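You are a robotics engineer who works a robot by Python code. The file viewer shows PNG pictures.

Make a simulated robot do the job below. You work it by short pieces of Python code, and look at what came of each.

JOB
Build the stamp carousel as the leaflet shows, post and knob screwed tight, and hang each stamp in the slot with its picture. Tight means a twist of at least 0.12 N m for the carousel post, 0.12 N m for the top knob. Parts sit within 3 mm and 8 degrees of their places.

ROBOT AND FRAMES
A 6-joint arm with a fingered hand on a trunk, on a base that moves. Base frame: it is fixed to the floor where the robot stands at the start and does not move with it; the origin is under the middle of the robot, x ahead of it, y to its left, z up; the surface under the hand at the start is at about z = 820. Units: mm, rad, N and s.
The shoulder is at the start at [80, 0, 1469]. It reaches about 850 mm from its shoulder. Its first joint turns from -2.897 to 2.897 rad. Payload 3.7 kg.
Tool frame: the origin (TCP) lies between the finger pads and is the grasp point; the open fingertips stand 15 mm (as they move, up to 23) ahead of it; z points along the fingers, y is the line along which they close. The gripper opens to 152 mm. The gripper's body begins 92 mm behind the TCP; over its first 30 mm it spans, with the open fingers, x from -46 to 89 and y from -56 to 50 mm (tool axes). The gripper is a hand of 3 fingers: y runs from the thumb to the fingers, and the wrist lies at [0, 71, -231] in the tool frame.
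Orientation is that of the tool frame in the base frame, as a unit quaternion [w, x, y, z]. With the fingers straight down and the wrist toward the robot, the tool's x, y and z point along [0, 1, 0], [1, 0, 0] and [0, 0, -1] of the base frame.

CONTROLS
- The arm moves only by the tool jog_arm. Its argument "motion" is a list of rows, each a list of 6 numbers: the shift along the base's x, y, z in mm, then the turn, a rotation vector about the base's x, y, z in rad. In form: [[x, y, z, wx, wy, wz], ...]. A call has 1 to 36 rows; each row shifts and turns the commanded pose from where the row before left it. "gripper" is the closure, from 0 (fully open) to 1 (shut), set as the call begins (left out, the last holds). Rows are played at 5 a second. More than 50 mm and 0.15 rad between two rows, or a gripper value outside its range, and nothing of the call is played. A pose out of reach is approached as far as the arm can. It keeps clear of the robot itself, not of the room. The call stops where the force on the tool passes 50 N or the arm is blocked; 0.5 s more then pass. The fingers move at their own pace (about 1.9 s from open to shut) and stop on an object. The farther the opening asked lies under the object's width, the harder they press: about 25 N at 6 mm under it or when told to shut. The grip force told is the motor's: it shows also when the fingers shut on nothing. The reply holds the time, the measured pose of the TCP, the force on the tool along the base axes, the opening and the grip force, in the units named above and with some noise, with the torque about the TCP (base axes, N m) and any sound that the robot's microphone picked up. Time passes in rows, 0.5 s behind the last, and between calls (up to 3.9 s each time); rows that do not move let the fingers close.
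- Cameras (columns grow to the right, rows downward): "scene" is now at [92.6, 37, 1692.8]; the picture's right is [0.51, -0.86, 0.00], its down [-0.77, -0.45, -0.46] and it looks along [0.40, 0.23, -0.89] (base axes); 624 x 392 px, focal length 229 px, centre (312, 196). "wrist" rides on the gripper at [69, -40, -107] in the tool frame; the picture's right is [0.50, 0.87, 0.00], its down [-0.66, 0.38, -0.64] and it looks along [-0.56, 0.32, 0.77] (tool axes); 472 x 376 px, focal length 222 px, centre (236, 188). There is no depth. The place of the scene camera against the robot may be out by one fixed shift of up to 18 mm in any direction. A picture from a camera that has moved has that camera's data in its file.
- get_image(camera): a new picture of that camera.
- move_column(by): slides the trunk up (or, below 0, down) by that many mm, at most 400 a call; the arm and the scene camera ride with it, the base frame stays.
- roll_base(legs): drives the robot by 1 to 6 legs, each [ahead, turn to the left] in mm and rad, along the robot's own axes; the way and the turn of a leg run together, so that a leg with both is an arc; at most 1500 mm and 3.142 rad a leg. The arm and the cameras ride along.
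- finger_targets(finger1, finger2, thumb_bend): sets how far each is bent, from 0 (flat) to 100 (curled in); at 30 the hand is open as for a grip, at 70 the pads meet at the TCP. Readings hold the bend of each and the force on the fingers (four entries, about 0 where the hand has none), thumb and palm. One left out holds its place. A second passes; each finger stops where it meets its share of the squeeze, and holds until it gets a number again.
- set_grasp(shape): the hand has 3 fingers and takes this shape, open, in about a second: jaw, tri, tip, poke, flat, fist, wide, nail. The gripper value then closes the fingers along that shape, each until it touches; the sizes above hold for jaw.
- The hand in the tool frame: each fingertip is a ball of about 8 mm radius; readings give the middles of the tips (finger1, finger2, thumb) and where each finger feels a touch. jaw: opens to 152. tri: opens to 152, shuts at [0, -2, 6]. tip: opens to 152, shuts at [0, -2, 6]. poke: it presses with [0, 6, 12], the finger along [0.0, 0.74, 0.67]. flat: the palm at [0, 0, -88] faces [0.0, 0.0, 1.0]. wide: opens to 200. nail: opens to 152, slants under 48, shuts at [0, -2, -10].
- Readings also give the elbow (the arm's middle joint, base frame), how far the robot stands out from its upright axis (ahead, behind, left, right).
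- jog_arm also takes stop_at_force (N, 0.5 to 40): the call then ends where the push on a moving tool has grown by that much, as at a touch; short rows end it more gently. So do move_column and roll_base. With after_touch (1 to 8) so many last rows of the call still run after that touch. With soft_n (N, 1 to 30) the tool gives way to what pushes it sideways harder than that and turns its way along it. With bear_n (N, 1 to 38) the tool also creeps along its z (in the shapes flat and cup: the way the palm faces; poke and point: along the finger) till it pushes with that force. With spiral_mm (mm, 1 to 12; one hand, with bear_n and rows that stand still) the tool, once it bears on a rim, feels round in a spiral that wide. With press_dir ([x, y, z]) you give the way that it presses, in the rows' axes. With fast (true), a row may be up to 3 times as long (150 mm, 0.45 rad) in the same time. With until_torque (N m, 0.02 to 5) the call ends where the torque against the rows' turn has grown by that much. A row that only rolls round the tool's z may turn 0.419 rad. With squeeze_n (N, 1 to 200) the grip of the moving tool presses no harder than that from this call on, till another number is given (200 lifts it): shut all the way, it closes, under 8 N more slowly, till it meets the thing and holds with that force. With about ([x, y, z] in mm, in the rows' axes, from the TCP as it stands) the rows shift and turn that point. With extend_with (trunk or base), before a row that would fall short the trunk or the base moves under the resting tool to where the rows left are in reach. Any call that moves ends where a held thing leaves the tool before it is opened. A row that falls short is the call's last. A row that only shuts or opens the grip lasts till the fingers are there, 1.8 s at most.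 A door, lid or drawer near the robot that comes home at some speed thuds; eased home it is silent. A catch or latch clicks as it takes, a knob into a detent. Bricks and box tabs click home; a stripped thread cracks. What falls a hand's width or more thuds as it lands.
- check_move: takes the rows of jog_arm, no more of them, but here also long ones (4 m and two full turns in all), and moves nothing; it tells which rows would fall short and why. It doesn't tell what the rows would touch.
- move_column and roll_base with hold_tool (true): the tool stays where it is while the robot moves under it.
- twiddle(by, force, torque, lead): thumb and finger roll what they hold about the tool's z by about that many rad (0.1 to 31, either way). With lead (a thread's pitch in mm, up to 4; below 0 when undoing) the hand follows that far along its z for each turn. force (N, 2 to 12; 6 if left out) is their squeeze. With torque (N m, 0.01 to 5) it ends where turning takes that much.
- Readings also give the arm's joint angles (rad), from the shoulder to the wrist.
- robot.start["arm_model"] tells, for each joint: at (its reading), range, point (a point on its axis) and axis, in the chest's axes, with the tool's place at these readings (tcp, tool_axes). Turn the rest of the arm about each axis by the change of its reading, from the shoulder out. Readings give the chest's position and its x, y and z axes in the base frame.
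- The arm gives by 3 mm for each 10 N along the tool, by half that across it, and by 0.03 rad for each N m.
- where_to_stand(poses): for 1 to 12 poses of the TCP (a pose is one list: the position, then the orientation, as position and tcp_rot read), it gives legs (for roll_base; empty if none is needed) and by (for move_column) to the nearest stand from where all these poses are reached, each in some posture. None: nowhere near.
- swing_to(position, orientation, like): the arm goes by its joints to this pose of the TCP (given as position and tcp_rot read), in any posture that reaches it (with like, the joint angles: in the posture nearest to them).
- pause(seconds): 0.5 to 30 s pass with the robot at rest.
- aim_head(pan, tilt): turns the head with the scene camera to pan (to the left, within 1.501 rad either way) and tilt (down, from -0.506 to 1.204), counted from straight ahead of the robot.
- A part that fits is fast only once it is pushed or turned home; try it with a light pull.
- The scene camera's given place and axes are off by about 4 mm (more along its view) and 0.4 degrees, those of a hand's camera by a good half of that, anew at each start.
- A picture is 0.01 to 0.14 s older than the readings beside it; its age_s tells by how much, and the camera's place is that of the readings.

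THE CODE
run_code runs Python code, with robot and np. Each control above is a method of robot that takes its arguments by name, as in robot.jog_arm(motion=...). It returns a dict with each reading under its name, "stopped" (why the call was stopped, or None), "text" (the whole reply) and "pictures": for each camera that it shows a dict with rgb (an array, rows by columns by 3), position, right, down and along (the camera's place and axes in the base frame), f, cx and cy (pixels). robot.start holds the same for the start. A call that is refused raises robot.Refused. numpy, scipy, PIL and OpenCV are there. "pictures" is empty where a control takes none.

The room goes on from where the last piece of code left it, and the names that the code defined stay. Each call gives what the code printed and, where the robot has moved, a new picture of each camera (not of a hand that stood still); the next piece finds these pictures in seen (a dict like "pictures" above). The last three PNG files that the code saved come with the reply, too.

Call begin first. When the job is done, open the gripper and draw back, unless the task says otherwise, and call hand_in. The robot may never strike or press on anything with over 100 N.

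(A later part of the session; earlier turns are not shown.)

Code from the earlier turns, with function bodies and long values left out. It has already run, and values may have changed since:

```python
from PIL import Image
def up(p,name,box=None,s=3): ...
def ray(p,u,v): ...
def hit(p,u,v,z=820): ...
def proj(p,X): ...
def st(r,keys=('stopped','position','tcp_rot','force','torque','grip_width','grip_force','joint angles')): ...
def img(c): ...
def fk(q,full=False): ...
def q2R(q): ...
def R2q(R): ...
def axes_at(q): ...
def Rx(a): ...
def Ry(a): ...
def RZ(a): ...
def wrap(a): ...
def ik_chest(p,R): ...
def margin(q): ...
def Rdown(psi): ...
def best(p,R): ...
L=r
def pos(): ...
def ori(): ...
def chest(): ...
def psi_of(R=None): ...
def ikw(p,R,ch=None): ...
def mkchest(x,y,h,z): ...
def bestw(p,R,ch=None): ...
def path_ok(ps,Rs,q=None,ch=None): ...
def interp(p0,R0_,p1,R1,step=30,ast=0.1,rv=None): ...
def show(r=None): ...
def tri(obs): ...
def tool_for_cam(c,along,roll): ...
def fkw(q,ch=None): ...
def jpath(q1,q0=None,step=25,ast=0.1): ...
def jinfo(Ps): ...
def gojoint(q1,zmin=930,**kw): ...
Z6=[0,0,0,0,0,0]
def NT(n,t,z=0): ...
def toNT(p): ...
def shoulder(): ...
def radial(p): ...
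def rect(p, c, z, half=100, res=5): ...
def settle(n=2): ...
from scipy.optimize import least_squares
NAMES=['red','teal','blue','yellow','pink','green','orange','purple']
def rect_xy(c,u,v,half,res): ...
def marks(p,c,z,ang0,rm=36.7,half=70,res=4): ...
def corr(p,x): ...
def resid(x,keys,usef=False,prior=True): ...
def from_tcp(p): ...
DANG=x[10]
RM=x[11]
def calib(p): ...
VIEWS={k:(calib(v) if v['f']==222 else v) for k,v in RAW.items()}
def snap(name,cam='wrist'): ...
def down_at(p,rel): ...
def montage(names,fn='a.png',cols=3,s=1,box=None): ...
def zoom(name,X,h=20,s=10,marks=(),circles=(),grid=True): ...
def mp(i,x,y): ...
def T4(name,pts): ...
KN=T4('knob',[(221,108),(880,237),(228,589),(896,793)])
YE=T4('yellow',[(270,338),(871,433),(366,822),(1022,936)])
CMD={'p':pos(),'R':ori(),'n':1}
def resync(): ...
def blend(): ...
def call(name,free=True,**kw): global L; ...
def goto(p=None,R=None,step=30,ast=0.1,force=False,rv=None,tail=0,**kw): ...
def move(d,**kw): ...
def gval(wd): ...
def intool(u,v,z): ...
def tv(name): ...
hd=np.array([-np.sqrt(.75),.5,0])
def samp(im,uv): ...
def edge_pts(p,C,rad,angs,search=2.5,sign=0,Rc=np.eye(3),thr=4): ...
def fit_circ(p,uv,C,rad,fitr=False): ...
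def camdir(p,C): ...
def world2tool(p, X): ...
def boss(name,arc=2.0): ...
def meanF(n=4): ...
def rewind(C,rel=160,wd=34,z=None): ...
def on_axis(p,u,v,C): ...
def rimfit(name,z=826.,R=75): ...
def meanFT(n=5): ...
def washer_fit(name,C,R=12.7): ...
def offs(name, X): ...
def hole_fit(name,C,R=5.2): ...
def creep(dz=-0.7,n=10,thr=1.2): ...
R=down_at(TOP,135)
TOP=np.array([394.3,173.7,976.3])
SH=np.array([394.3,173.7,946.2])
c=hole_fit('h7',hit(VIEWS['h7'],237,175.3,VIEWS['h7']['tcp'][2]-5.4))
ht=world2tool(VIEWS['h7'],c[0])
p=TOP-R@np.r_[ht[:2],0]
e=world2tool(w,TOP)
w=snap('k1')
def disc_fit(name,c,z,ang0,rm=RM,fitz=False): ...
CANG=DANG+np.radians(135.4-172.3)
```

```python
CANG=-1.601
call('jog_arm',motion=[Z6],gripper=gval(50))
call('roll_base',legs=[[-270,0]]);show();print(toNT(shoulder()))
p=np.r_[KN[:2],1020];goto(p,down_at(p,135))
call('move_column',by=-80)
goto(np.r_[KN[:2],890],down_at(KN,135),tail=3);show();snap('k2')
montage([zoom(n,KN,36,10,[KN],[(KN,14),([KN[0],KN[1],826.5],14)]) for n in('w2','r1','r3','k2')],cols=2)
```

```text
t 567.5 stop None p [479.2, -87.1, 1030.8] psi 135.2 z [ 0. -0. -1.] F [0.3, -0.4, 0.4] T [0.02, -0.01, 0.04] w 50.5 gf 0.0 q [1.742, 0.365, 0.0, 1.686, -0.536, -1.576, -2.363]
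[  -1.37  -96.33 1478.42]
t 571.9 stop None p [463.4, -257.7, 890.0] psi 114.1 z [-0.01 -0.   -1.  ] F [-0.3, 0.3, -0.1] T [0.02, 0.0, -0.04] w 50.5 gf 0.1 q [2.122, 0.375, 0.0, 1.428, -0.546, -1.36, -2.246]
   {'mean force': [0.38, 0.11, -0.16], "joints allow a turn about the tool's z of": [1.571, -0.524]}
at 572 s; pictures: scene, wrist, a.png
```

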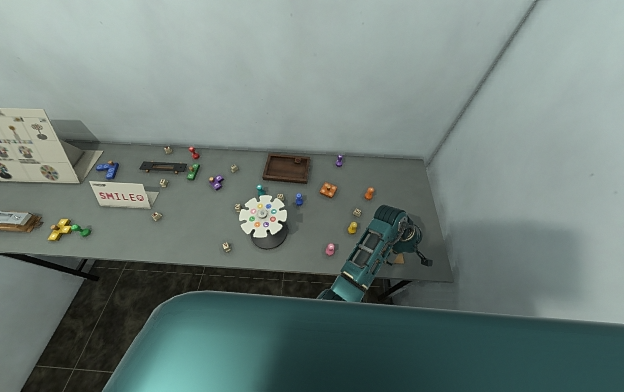

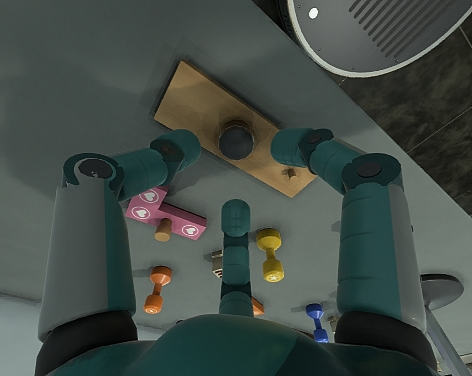

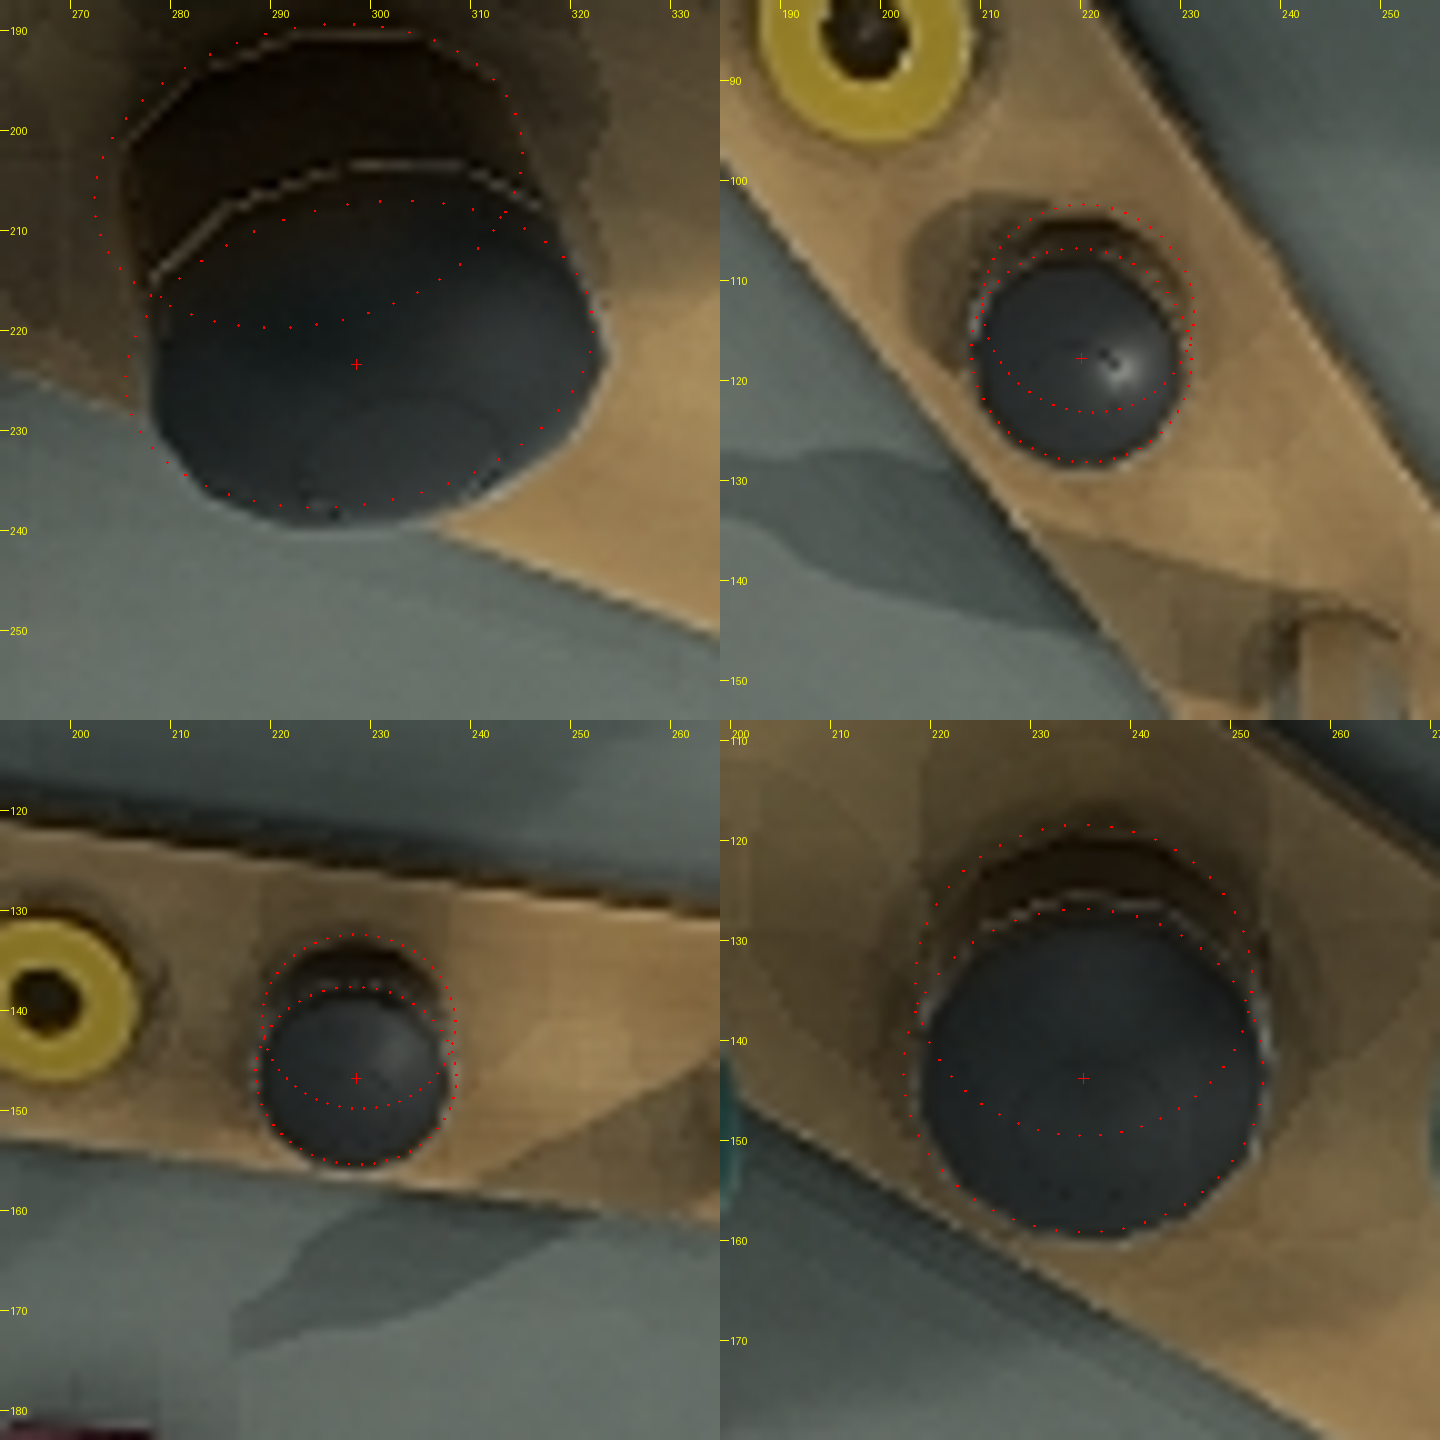

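```python
KN=np.r_[KN[:2]+[0.3,0.2],838.7]
def knob_fit(name,C):
    p=VIEWS[name];a=camdir(p,C)
    ang=a+np.r_[np.linspace(1.2,2.0,14),np.linspace(-2.0,-1.2,14),np.linspace(-0.9,0.9,16)]
    uv1=edge_pts(p,C,13.4,ang[:28],search=2.5,sign=1)
    Cb=C-[0,0,12];uv2=edge_pts(p,Cb,13.4,ang[28:],search=2.5,sign=1)
    X=np.array([hit(p,u,v,C[2]) for u,v in uv1]+[hit(p,u,v,Cb[2]) for u,v in uv2])[:,:2]
    f=least_squares(lambda x:np.hypot(*(X-x[:2]).T)-x[2],[C[0],C[1],13.4],loss='soft_l1',f_scale=0.3)
    return np.r_[f.x[:2],C[2]],f.x[2],np.median(np.abs(f.fun)),len(X)
GC=np.array([0.1,1.3,0])
c=knob_fit('k2',KN);d=offs('k2',c[0]);print(c,d)
goto(np.r_[(CMD['p']+d)[:2],852],step=12,tail=3,gripper=gval(40));snap('k3');c=knob_fit('k3',KN);d=offs('k3',c[0]);print(c,d)
move(d)
r=call('jog_arm',motion=[[0,0,-1,0,0,0]]*16,stop_at_force=2.5);show();print(meanF());snap('k4');c=knob_fit('k4',KN);d=offs('k4',c[0]);print(c,d)
montage([zoom('k4',[236,170],50,9,[c[0]],[(c[0],13.4),(c[0]-[0,0,12],13.4)])],cols=1)
```

```text
(array([ 464.11, -255.94,  838.7 ]), np.float64(13.68089169279142), np.float64(0.3098347058145636), 44) [1.49 1.18 0.  ]
(array([ 464.55, -255.06,  838.7 ]), np.float64(13.717115552264378), np.float64(0.30821906530799836), 43) [-1.08 -0.52  0.  ]
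t 576.6 stop stopped in row 10: the force on the tool changed by as much as was asked; the commanded pose now lies on the row's line, as far along as the tool got p [465.3, -254.7, 843.8] psi 114.1 z [-0.01 -0.   -1.  ] F [0.1, -0.3, 0.6] T [0.04, -0.01, 0.01] w 40.0 gf 0.2 q [2.114, 0.375, 0.0, 1.255, -0.576, -1.216, -2.145]
   {'touch': [None, [-24.2, 12.5, 16.6], None], "joints allow a turn about the tool's z of": [1.396, -0.698], 'stopped in row 10': "the force on the tool changed by as much as was asked; the commanded pose now lies on the row's line, as far along as the tool got"}
[0.15 0.13 0.1 ]
(array([ 464.38, -255.79,  838.7 ]), np.float64(13.778727753020494), np.float64(0.32284641270925185), 43) [-0.15 -1.48  0.  ]
at 578 s; pictures: scene, wrist, a.png
```

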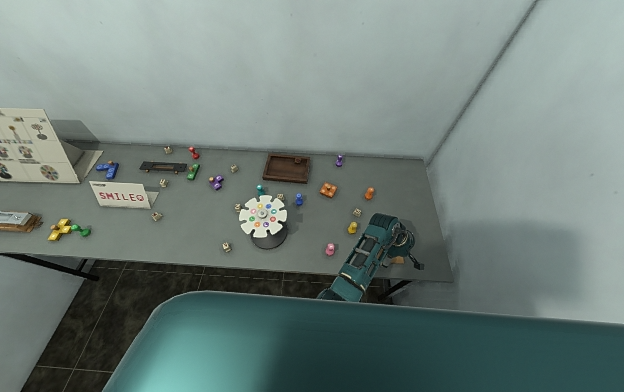

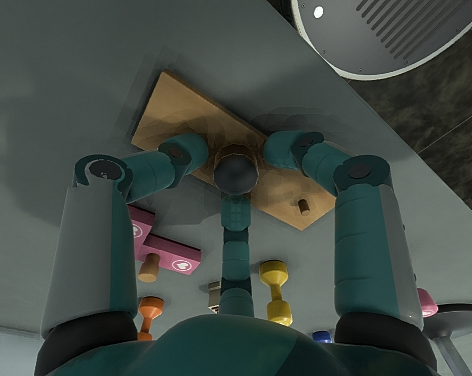

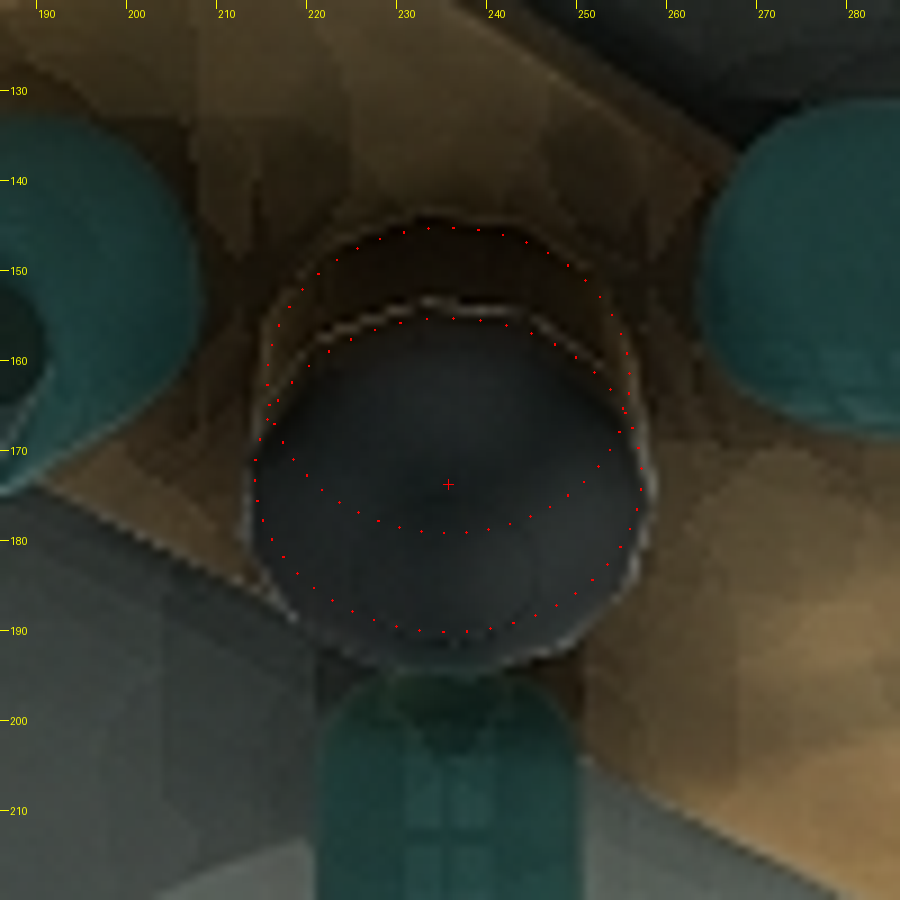

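```python
move(d*0.6);
r=call('jog_arm',motion=[Z6]*8,gripper=1.0,squeeze_n=12);show();snap('k5')
move([0,0,12],step=3,tail=4);show();snap('k6')
call('pause',seconds=4);show();snap('k7')
montage([zoom(n,[236,170],40,6) for n in('k5','k6','k7')],cols=3)
```

```text
t 580.5 stop None p [465.4, -256.2, 843.3] psi 114.1 z [-0.01 -0.   -1.  ] F [-0.5, 0.0, 0.1] T [-0.02, -0.02, -0.01] w 23.4 gf 12.1 q [2.117, 0.375, 0.0, 1.255, -0.574, -1.215, -2.147]
   {'mean force': [-0.05, 0.0, 0.25], 'touch': [[12.1, 7.5, 5.2], [-12.2, 6.6, 5.1], [-1.0, -13.4, 4.7]], "joints allow a turn about the tool's z of": [1.396, -0.698]}
t 582.2 stop None p [465.4, -255.3, 855.8] psi 114.1 z [-0.01 -0.   -1.  ] F [-0.4, 0.4, 0.2] T [0.02, 0.02, 0.0] w 23.4 gf 11.9 q [2.117, 0.374, 0.0, 1.302, -0.565, -1.253, -2.173]
   {'mean force': [0.03, 0.01, -0.23], 'touch': [[12.7, 7.1, 4.9], [-12.1, 8.2, 4.3], [-0.8, -13.8, 4.1]], "joints allow a turn about the tool's z of": [1.571, -0.698]}
t 586.2 stop None p [465.4, -255.3, 855.8] psi 114.1 z [-0.01 -0.   -1.  ] F [-0.4, -0.5, -0.4] T [0.02, -0.02, 0.01] w 24.1 gf 12.4 q [2.117, 0.374, 0.0, 1.302, -0.565, -1.253, -2.173]
   {'mean force': [0.01, 0.04, -0.09], 'touch': [[11.9, 7.2, 5.1], [-11.8, 7.6, 5.7], [-1.1, -13.5, 4.9]]}
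at 586 s; pictures: scene, wrist, a.png
```

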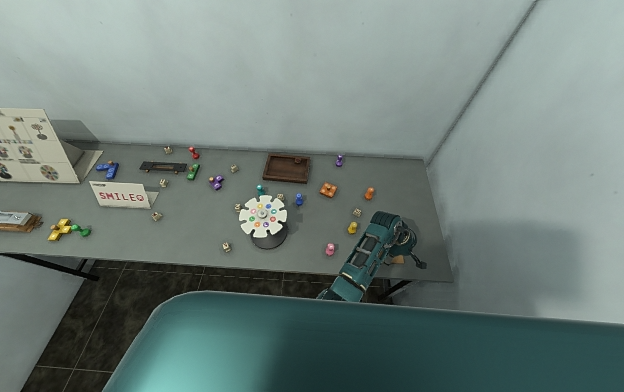

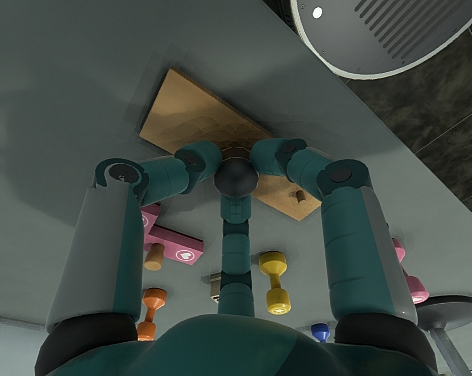

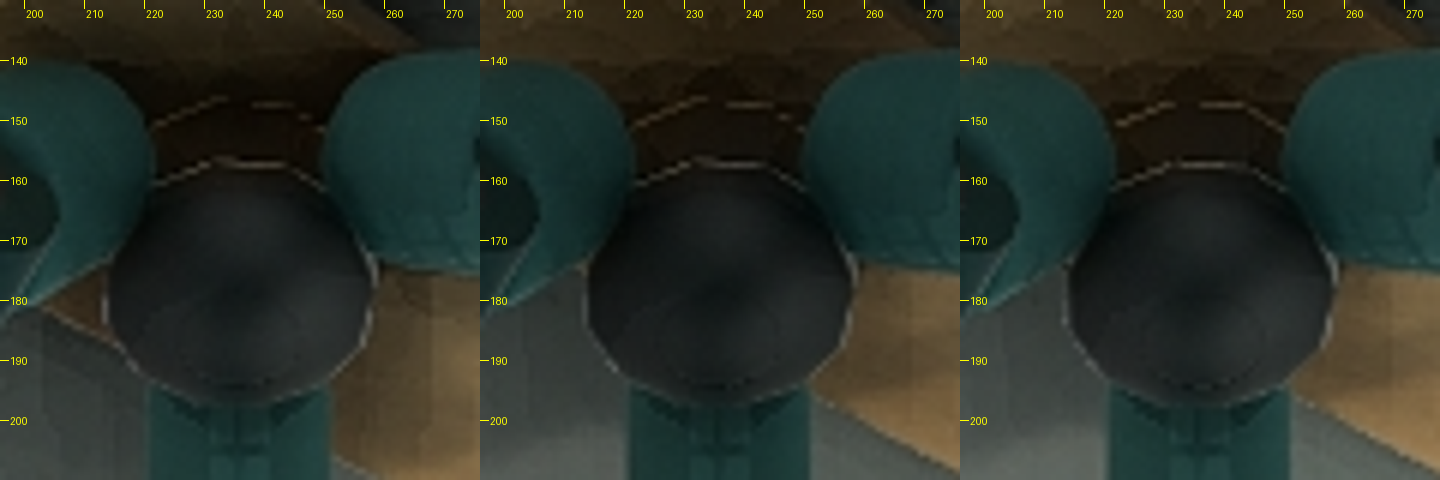

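```python
KT=intool(236,157,4.6)+hd*13.8;KB=intool(236,147,16.6)+hd*13.8;print(KT,KB,intool(235.8,177,4.6))
move([0,0,100],step=20)
call('move_column',by=L['trunk travel left (down, up)'][1]-1);show()
Rk=down_at(TOP,160)
goto(np.r_[(TOP-Rk@np.r_[KB[:2],0])[:2],1030],Rk,step=25,tail=3);show();w=snap('k8')
print(disc_fit('k8',TOP,954,CANG,fitz=True),disc_fit('k8',TOP,954,CANG))
montage([zoom('k8',[236,140],40,11,[TOP],[(TOP,3),(TOP-[0,0,9.5],14)])],cols=1)
```

```text
[-0.26  0.81  4.6 ] [-0.4   0.87 16.6 ] [-1.14  1.15  4.6 ]
t 589.2 stop None p [465.8, -256.3, 1036.0] psi 114.1 z [-0.01  0.   -1.  ] F [0.0, 0.1, 0.8] T [0.04, 0.01, 0.01] w 24.0 gf 11.9 q [2.121, 0.422, 0.0, 1.607, -0.527, -1.559, -2.361]
   {'touch': [[11.4, 6.2, 4.7], [-11.8, 6.8, 5.7], [-1.0, -14.0, 5.4]]}
t 593.9 stop None p [394.4, 175.2, 1030.6] psi -164.3 z [-0.  0. -1.] F [-0.6, 0.9, 0.3] T [0.0, 0.0, 0.02] w 24.3 gf 12.4 q [1.19, 0.318, 0.0, 1.759, -0.26, -1.424, -2.78]
   {'mean force': [0.17, 0.17, -0.23], 'touch': [[11.9, 6.7, 5.4], [-12.3, 6.9, 4.5], [-1.1, -14.1, 4.6]], "joints allow a turn about the tool's z of": [1.222, -0.175]}
(array([394.44, 174.16, 953.38]), np.float64(-1.6006331935580884), 5, np.float64(0.028049852719604473)) (array([394.59, 174.02, 954.  ]), np.float64(-1.6006096961159557), 5, np.float64(0.030835717282421626))
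at 594 s; pictures: scene, wrist, a.png
```

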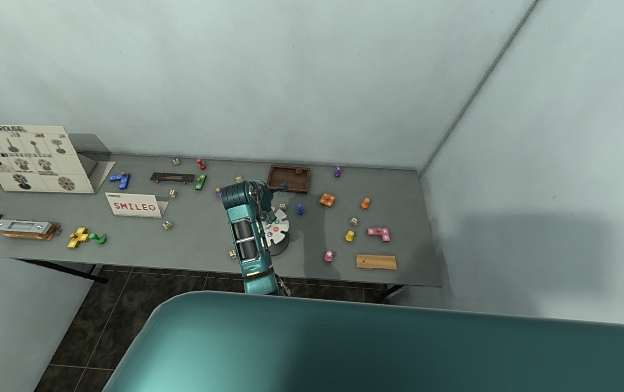

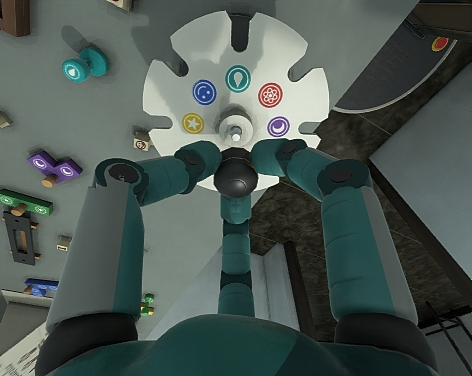

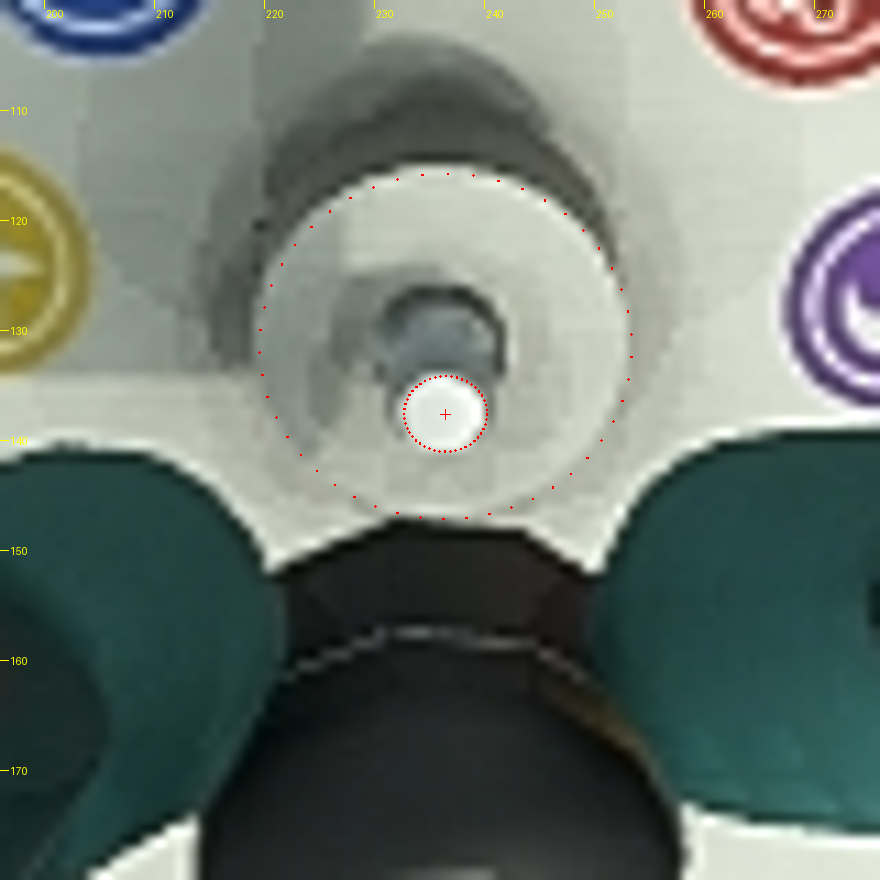

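```python
KB=np.array([-0.7,0.9,16.6]);DZ=953.6
goto(np.r_[CMD['p'][:2],998],step=12,tail=3);w=snap('k9')
c=disc_fit('k9',TOP,DZ,CANG);e=world2tool(w,np.r_[c[0][:2],976.3]);print(c,e)
move(CMD['R']@np.r_[(e-KB)[:2],0])
r=call('jog_arm',motion=[[0,0,-0.7,0,0,0]]*24,stop_at_force=2.5);show();print(meanF());w=snap('k10')
c=disc_fit('k10',TOP,DZ,CANG);e=world2tool(w,np.r_[c[0][:2],976.3]);print(c,e)
montage([zoom('k10',[236,160],45,10)],cols=1)
```

```text
(array([393.93, 173.08, 953.6 ]), np.float64(-1.5985469732344544), 5, np.float64(0.2926478946803215)) [ 0.18  0.06 20.77]
t 598.9 stop stopped in row 11: the force on the tool changed by as much as was asked; the commanded pose now lies on the row's line, as far along as the tool got p [397.3, 173.2, 992.6] psi -164.3 z [-0.  0. -1.] F [-0.8, 0.2, 0.4] T [0.01, -0.02, 0.0] w 24.4 gf 11.6 q [1.194, 0.288, 0.0, 1.655, -0.265, -1.293, -2.747]
   {'touch': [[11.8, 6.0, 4.8], [-11.8, 7.0, 4.8], [-0.9, -14.1, 4.7]], "joints allow a turn about the tool's z of": [1.571, -0.175], 'stopped in row 11': "the force on the tool changed by as much as was asked; the commanded pose now lies on the row's line, as far along as the tool got"}
[-0.01  0.03  0.69]
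(array([394.13, 173.42, 953.6 ]), np.float64(-1.5986268575057618), 6, np.float64(0.3091308900654468)) [-0.92  2.4  16.64]
at 600 s; pictures: scene, wrist, a.png
```

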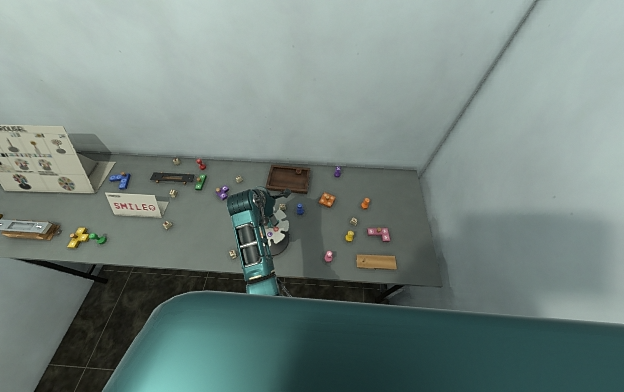

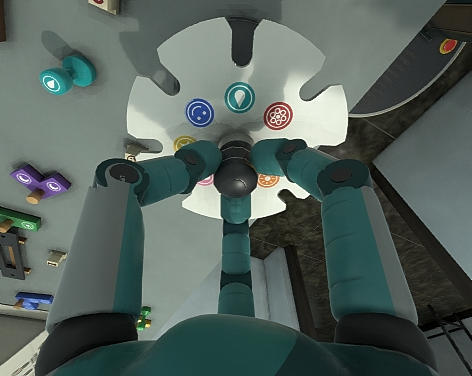

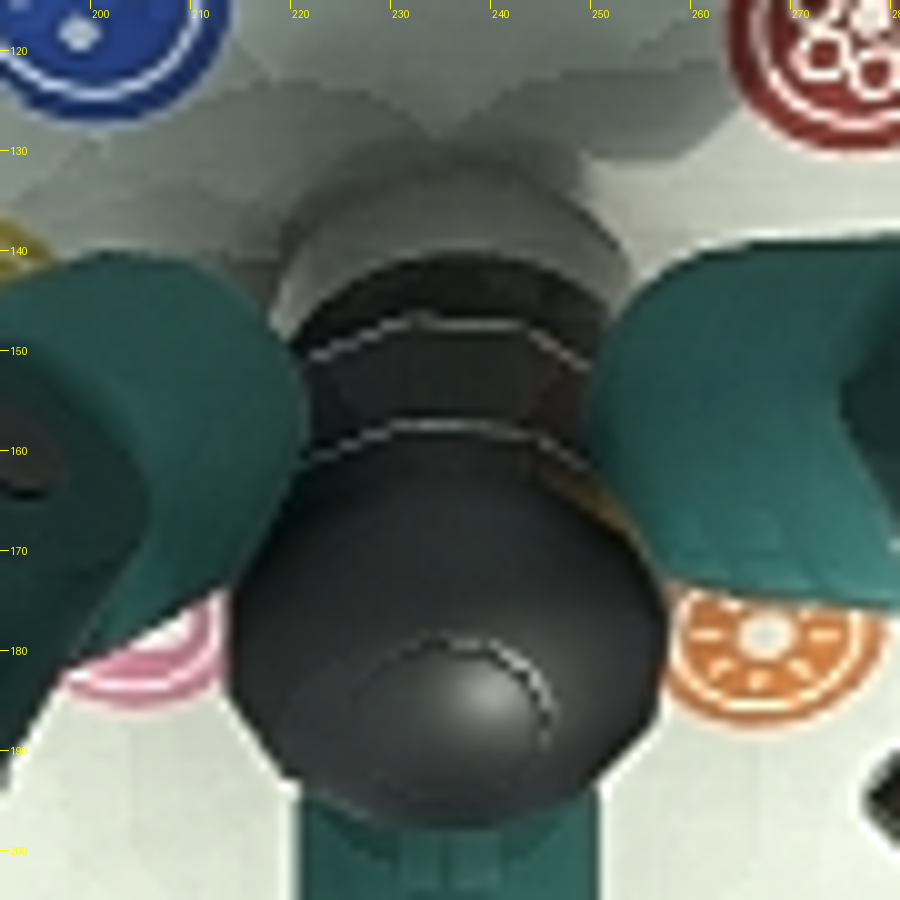

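```python
def disc_fit(name,c,z,ang0,rm=RM,fitz=False,only=None):
    p=VIEWS[name];o=marks(p,c,z,ang0,rm)
    ks=[k for k in o if 9.5<o[k][2]<10.4 and (only is None or NAMES[k] in only)]
    def res(x):
        zz=x[3] if fitz else z
        return np.concatenate([proj(p,np.array([x[0]+rm*np.cos(x[2]+k*np.pi/4),x[1]+rm*np.sin(x[2]+k*np.pi/4),zz]))-o[k][0] for k in ks])
    f=least_squares(res,[c[0],c[1],ang0,z],loss='soft_l1',f_scale=0.3)
    return np.r_[f.x[:2],f.x[3] if fitz else z],f.x[2],len(ks),np.median(np.abs(f.fun))
def kerr(nm='k10'):
    w=snap(nm);c=disc_fit(nm,TOP,DZ,CANG,only=('blue','teal','red'));e=world2tool(w,np.r_[c[0][:2],976.3]);print(c[2:],e,L['position']);return np.r_[(e-KB)[:2],0]
e=kerr()
move(CMD['R']@e*0.8+[0,0,1.5],tail=2);e=kerr()
for i in range(3):
    if np.linalg.norm(e)<0.5: break
    move(CMD['R']@e*0.7,tail=2);e=kerr()
for i in range(8):
    r=call('jog_arm',motion=[list(CMD['R']@e*0.5+[0,0,-1.0])+[0,0,0]]+[Z6]*3,free=False);F=np.array(r['mean force']);e=kerr();print(F)
    if np.linalg.norm(F)>2: break
```

```text
(3, np.float64(0.12846795456257354)) [-0.96  2.21 16.64] [397.3, 173.2, 992.6]
(3, np.float64(0.14262840663040777)) [-1.01  0.94 17.1 ] [395.8, 171.9, 994.0]
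(3, np.float64(0.09390298186673363)) [-0.99  0.   15.61] [396.0, 171.8, 992.5]
[0.03 0.12 0.19]
(3, np.float64(0.1123917738241218)) [-1.06  1.26 16.03] [395.5, 173.6, 993.1]
[-0.03 -0.17 -0.2 ]
(3, np.float64(0.10336464331943063)) [-0.15  0.26 14.78] [394.7, 173.5, 991.1]
[ 0.13 -0.17 -0.2 ]
(3, np.float64(0.12428745012761766)) [-0.9   0.78 13.97] [394.6, 173.6, 989.9]
[ 0.21  0.04 -0.27]
(3, np.float64(0.09857597404396046)) [-0.51  0.68 12.46] [394.2, 173.9, 989.6]
[-0.73  0.46 -0.65]
(3, np.float64(0.11429018531334378)) [-0.43  0.86 12.25] [394.4, 174.1, 989.4]
[-2.06 -0.23  1.99]
at 609 s; pictures: scene, wrist
```

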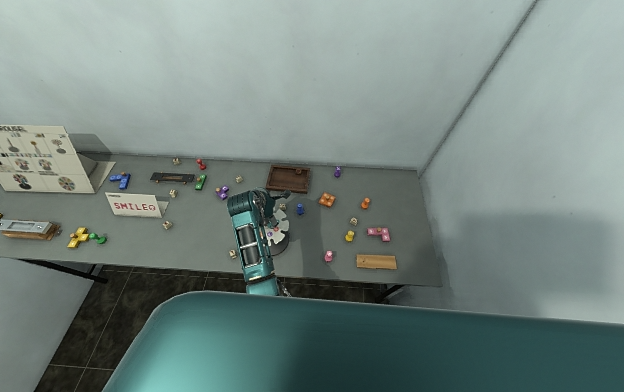

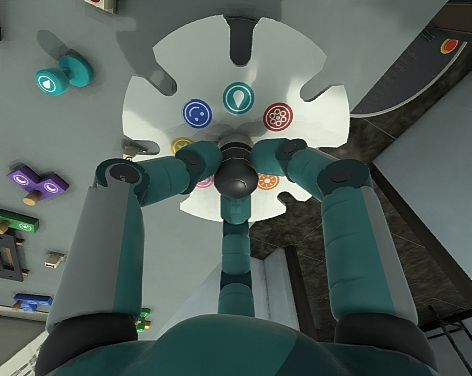

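```python
F=meanF();call('jog_arm',motion=[[F[0]*0.15,F[1]*0.15,0,0,0,0]],free=False);F=meanF();print(F)
for i in range(4):
    r=call('jog_arm',motion=[[F[0]*0.03,F[1]*0.03,-0.02,0,0,-0.1]]*3+[Z6]*3,free=False);F=np.array(r['mean force'])
    print(round(np.degrees(psi_of()),1),F,r['torque'],r['position'],r['stopped'])
# light pull test
r=call('jog_arm',motion=[[0,0,0.6,0,0,0]]*2+[Z6]*3,free=False);print(r['mean force'],r['position'])
r=call('jog_arm',motion=[[0,0,-0.5,0,0,0]]+[Z6]*3,free=False);print(r['mean force'],r['position'])
snap('k11');montage([zoom('k11',[236,160],45,10)],cols=1)
```

```text
[-1.02 -0.1   2.58]
178.9 [-1.5  -0.55  2.8 ] [-0.04, 0.0, 0.03] [395.7, 173.7, 988.1] None
161.4 [-1.01  0.34  3.03] [-0.01, 0.02, 0.01] [395.6, 173.6, 987.9] None
144.4 [-1.89 -0.37  0.25] [-0.02, 0.06, -0.01] [395.8, 173.7, 988.2] None
127.2 [-0.5   0.19  0.95] [-0.01, 0.0, 0.03] [395.4, 173.6, 988.1] None
[-0.3, -0.08, -1.3] [395.4, 173.7, 988.3]
[-0.7, -0.2, -1.91] [395.5, 173.7, 988.4]
at 622 s; pictures: scene, wrist, a.png
```

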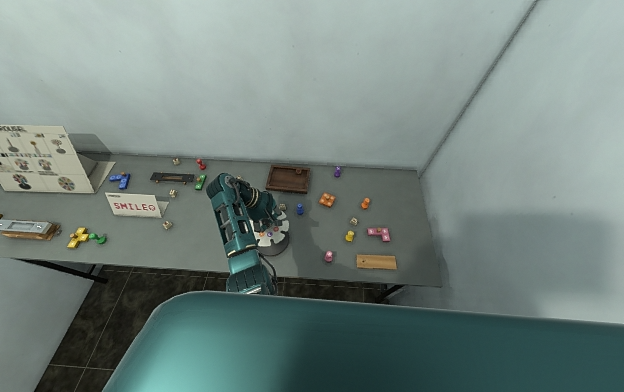

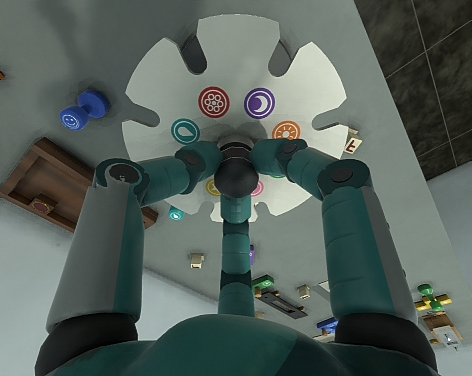

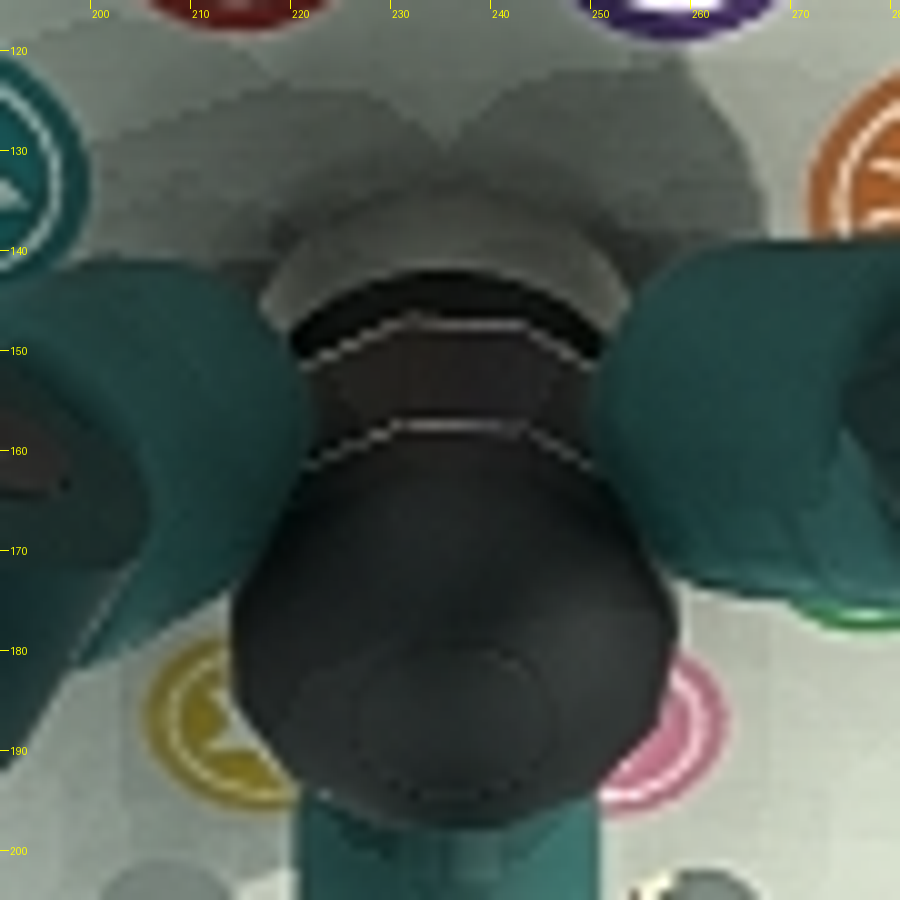

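```python
AXP=np.array([395.1,173.8,0])
call('jog_arm',motion=[Z6]*2,gripper=gval(42))
rewind(AXP,wd=42,z=985.5)
tot=0
for k in range(2):
    r=call('twiddle',by=8.0,force=8,torque=0.10,lead=1.25);show();snap('k12');tot+=r['fingers rolled']
    if r['stopped']: break
    zz=CMD['p'][2];rewind(AXP,wd=42,z=zz)
print(tot);snap('k13')
montage([zoom('k12',[236,160],45,8),zoom('k13',[236,160],45,8)],cols=2)
```

```text
t 685.9 stop None p [394.5, 173.4, 982.2] psi 146.2 z [ 0.02  0.01 -1.  ] F [0.1, 0.5, -0.4] T [-0.01, 0.02, -0.01] w 32.3 gf 0.1 q [1.098, 0.4, 0.0, 1.436, -0.684, -1.63, -1.88]
   {'mean force': [-0.15, -0.14, -0.14], 'fingers rolled': 7.994, 'strokes': 8}
t 747.6 stop None p [393.9, 173.0, 979.7] psi 146.2 z [ 0.01  0.01 -1.  ] F [-0.2, 0.1, -0.5] T [-0.01, -0.01, 0.01] w 29.0 gf 0.1 q [1.098, 0.401, 0.0, 1.422, -0.686, -1.621, -1.876]
   {'mean force': [0.1, 0.01, 0.1], 'fingers rolled': 7.994, 'strokes': 8}
15.988
at 751 s; pictures: scene, wrist, a.png
```

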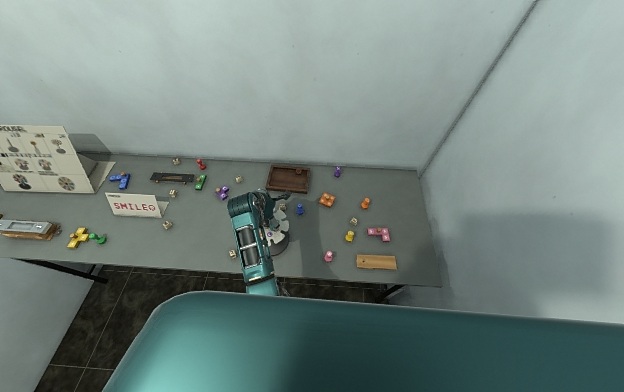

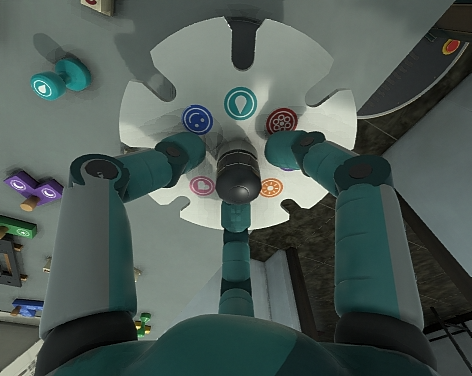

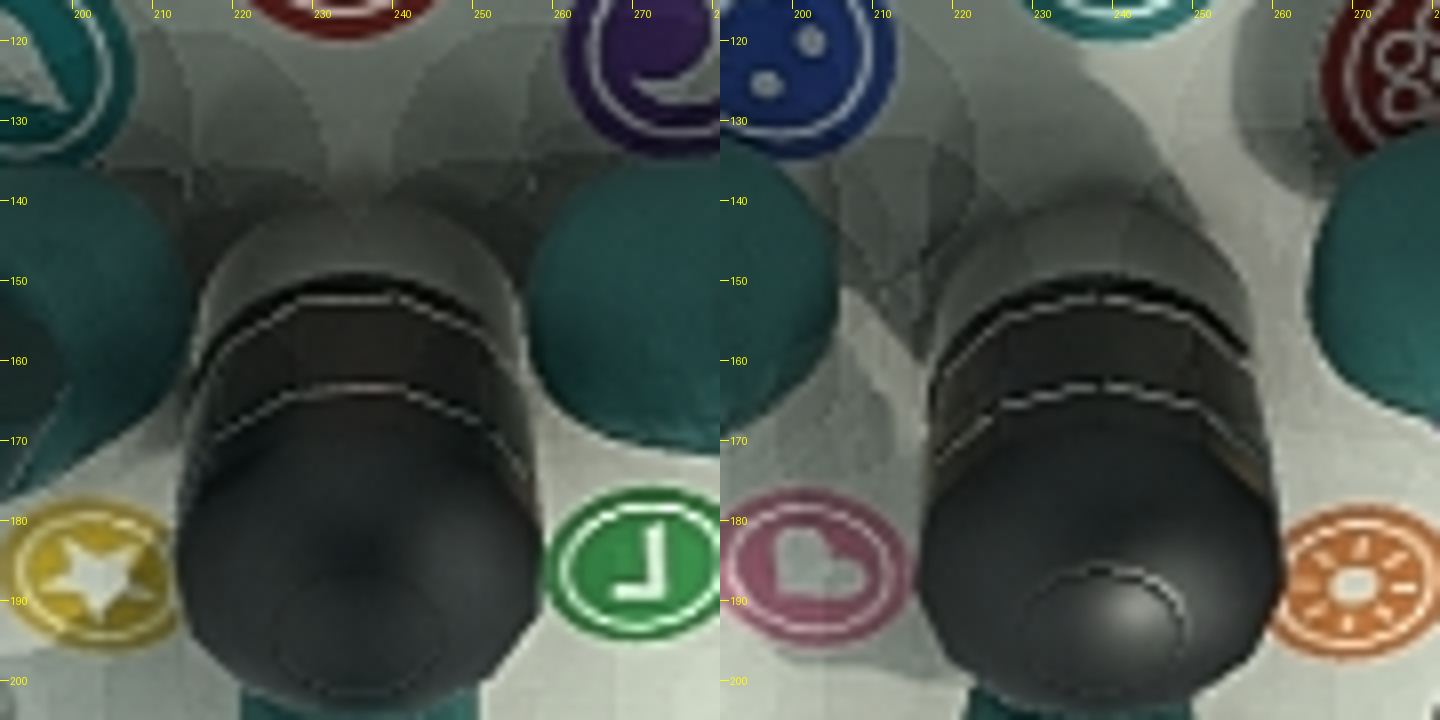

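```python
AXP=np.array([394.6,173.6,0])
for k in range(2):
    rewind(AXP,wd=42,z=983-k)
    r=call('twiddle',by=7.0,force=8,torque=0.10,lead=1.25);show();snap('k12');tot+=r['fingers rolled']
    if r['stopped']: break
print(tot)
montage([zoom('k12',[236,160],45,10)],cols=1)
```

```text
t 804.2 stop None p [395.4, 173.5, 980.9] psi 144.0 z [ 0.01  0.01 -1.  ] F [0.2, 0.5, 0.5] T [-0.01, -0.02, 0.01] w 34.6 gf 0.0 q [1.098, 0.417, 0.0, 1.403, -0.689, -1.651, -1.852]
   {'mean force': [-0.06, 0.06, -0.25], 'fingers rolled': 6.999, 'strokes': 7}
t 828.6 stop the twist at the wrist rose to the torque asked for p [394.9, 174.3, 979.3] psi 162.2 z [ 0.01  0.01 -1.  ] F [-0.3, 0.5, 0.2] T [0.0, -0.01, 0.01] w 33.5 gf 0.1 q [1.115, 0.351, 0.0, 1.508, -0.599, -1.484, -2.129]
   {'mean force': [-0.25, 0.02, -0.33], 'fingers rolled': 1.204, 'strokes': 3}
24.191
at 829 s; pictures: scene, wrist, a.png
```

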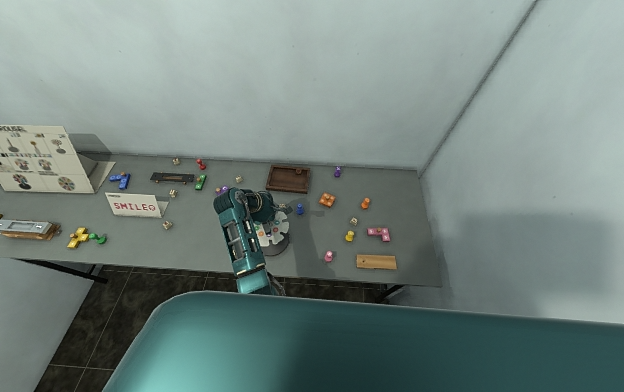

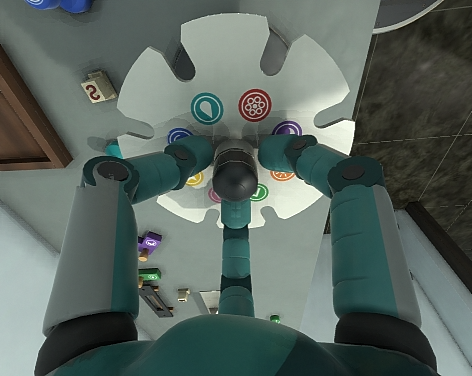

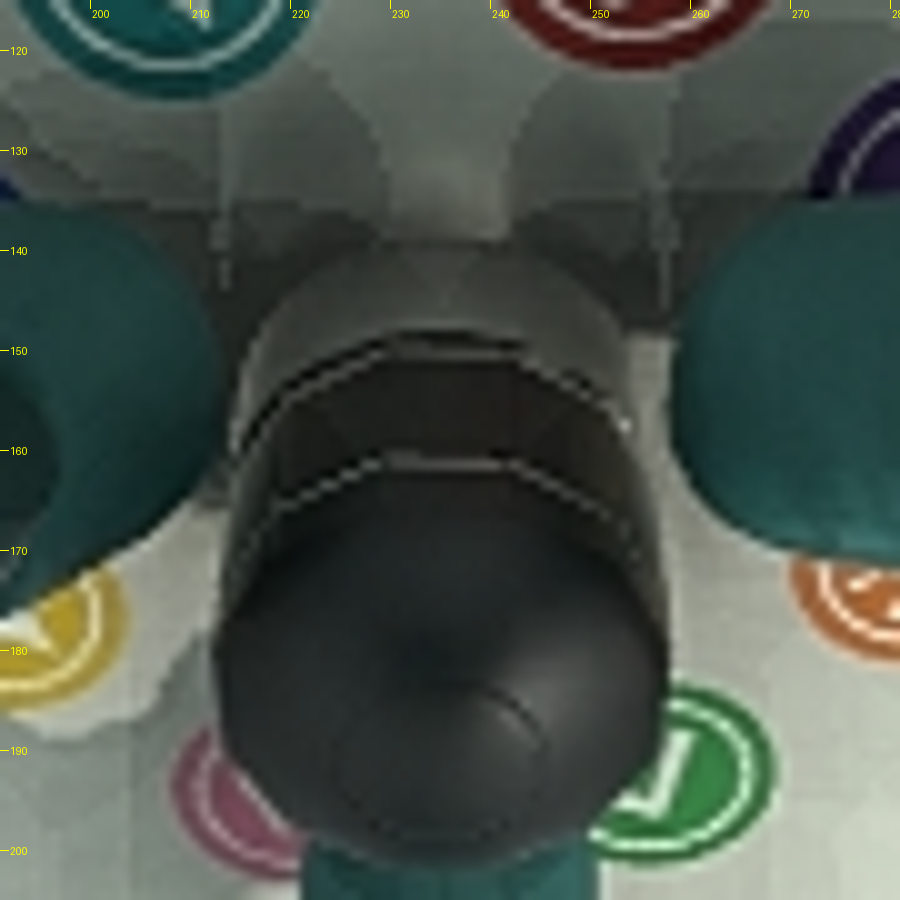

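```python
rewind(AXP,rel=150,wd=42,z=980.5)
F0,T0_=meanFT(12);print('free',F0,T0_.round(3).tolist())
call('jog_arm',motion=[Z6]*8,gripper=1.0,squeeze_n=22);show()
call('jog_arm',motion=[[0,0,-0.6,0,0,0]]*3,free=False)
F,T=meanFT(6);print(F,T.round(3).tolist());snap('t0');print(disc_fit('t0',TOP,DZ,CANG))
for i in range(16):
    r=call('jog_arm',motion=[[(F[0]-F0[0])*0.06,(F[1]-F0[1])*0.06,(F[2]-6)*0.1,0,0,-0.025]],free=False)
    F,T=meanFT(8);snap('t1');print(round(np.degrees(psi_of()),1),F,T.round(3).tolist(),L['grip_force'],r['stopped'],round(np.degrees(disc_fit('t1',TOP,DZ,CANG)[1]),1))
    if T[2]-T0_[2]>0.215: break
montage([zoom('t0',[236,165],45,8),zoom('t1',[236,165],45,8)],cols=2)
```

```text
free [ 0.01  0.07 -0.04] [0.01, -0.006, 0.009]
t 839.0 stop None p [394.5, 173.6, 979.4] psi -174.0 z [ 0.01  0.   -1.  ] F [1.6, 1.1, 1.5] T [-0.02, -0.05, 0.07] w 22.6 gf 22.6 q [1.159, 0.29, 0.0, 1.6, -0.396, -1.306, -2.541]
   {'mean force': [0.54, 0.29, 0.23], 'touch': [[12.2, 7.3, 5.6], [-12.4, 6.4, 6.2], [-0.3, -13.5, 5.8]], "joints allow a turn about the tool's z of": [1.396, -0.349]}
[0.19 0.49 2.34] [0.027, -0.022, 0.078]
(array([394.65, 173.44, 953.6 ]), np.float64(-1.6816832104065174), 4, np.float64(0.11524386030296796))
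-175.4 [-0.37  2.19  2.94] [0.059, -0.02, 0.176] 21.6 None -96.3
-176.8 [0.51 0.81 3.21] [0.034, -0.035, 0.219] 22.1 None -96.9
-177.9 [1.23 2.14 2.83] [0.029, -0.035, 0.222] 22.4 None -97.4
-179.7 [-0.25  1.73  3.35] [0.019, -0.023, 0.208] 22.5 None -98.3
178.8 [-0.87  1.64  5.18] [0.026, -0.014, 0.218] 22.4 None -98.9
177.6 [-0.28  0.7   4.67] [0.026, -0.015, 0.22] 21.6 None -99.0
176.2 [0.98 0.93 4.04] [0.019, -0.04, 0.222] 21.7 None -100.1
174.7 [0.16 1.04 5.  ] [0.014, -0.039, 0.22] 21.5 None -100.7
173.3 [1.21 1.29 4.7 ] [0.026, -0.041, 0.219] 21.3 None -101.8
171.9 [ 0.45 -0.48  5.26] [0.025, -0.031, 0.271] 22.4 None -101.5
at 891 s; pictures: scene, wrist, a.png
```

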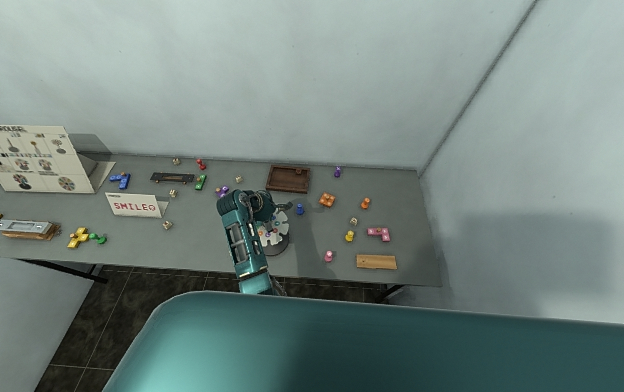

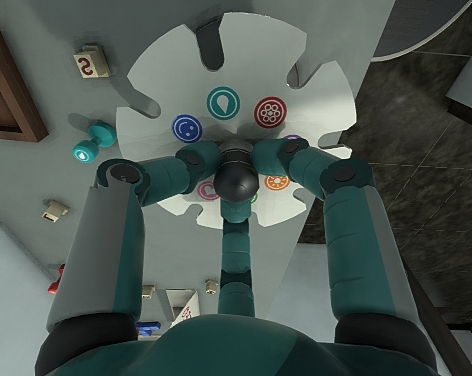

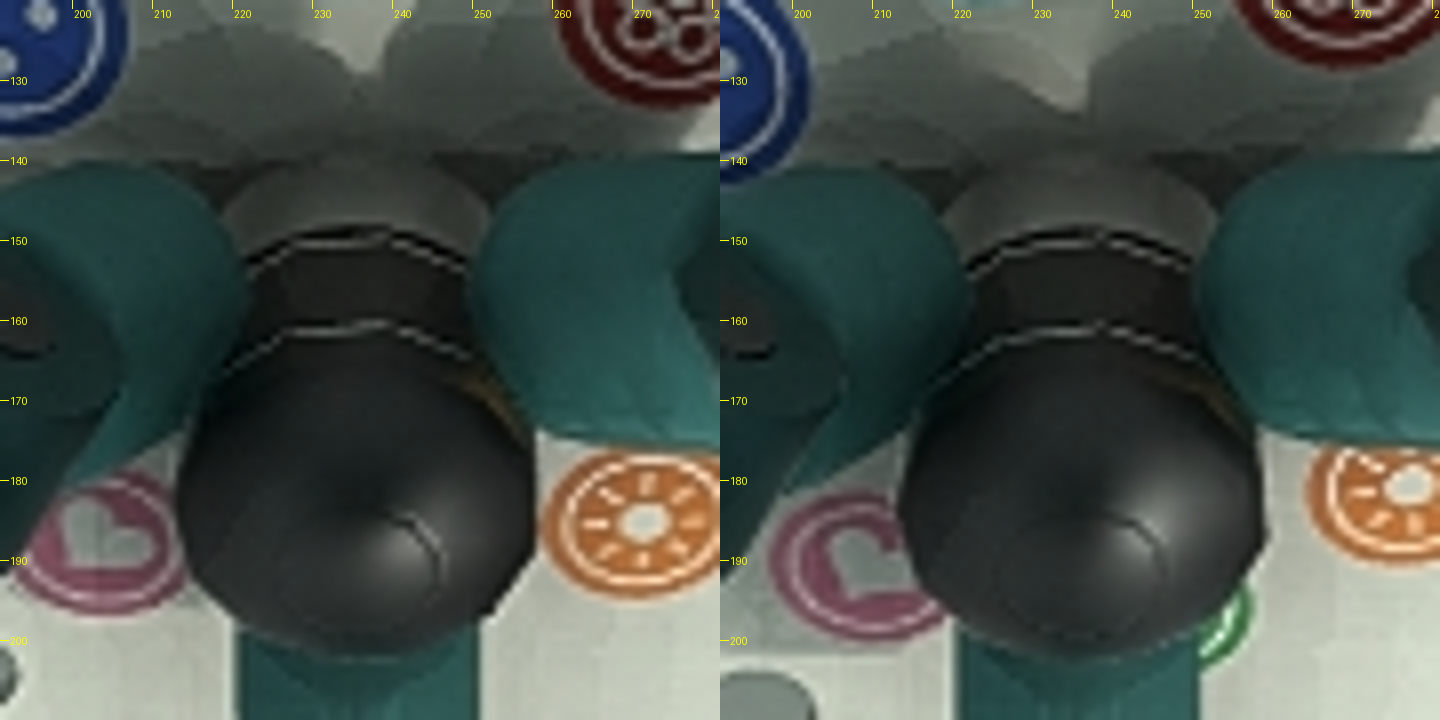

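```python
call('jog_arm',motion=[Z6]*3,gripper=gval(50));show()
move([0,0,55],step=15,tail=2)
call('jog_arm',motion=[Z6]*4,gripper=0.15);w=snap('c0');c=disc_fit('c0',TOP,DZ,-1.77,fitz=True);print(c);CANG=c[1]
def prof(C,pr): return [([C[0],C[1],z],r_) for z,r_ in pr]
pr=[(818,15),(828,15),(836,4.5),(855,4.5),(860,11.5),(873,11.5),(876,9)]
montage([zoom(n,YE-[0,0,28],36,10,[YE],prof(YE,pr)) for n in('p2','w2','k4','r2')],cols=2)
```

```text
t 893.3 stop None p [395.0, 174.0, 979.5] psi 172.3 z [ 0.01  0.   -1.  ] F [-0.4, 0.2, -0.4] T [-0.03, 0.03, -0.02] w 49.7 gf 0.0 q [1.131, 0.325, 0.0, 1.543, -0.527, -1.398, -2.297]
   {'mean force': [0.25, 0.0, 0.17], "joints allow a turn about the tool's z of": [1.222, -0.524]}
(array([394.62, 173.54, 953.19]), np.float64(-1.7732335723446309), 7, np.float64(0.04886905865522806))
at 897 s; pictures: scene, wrist, a.png
```

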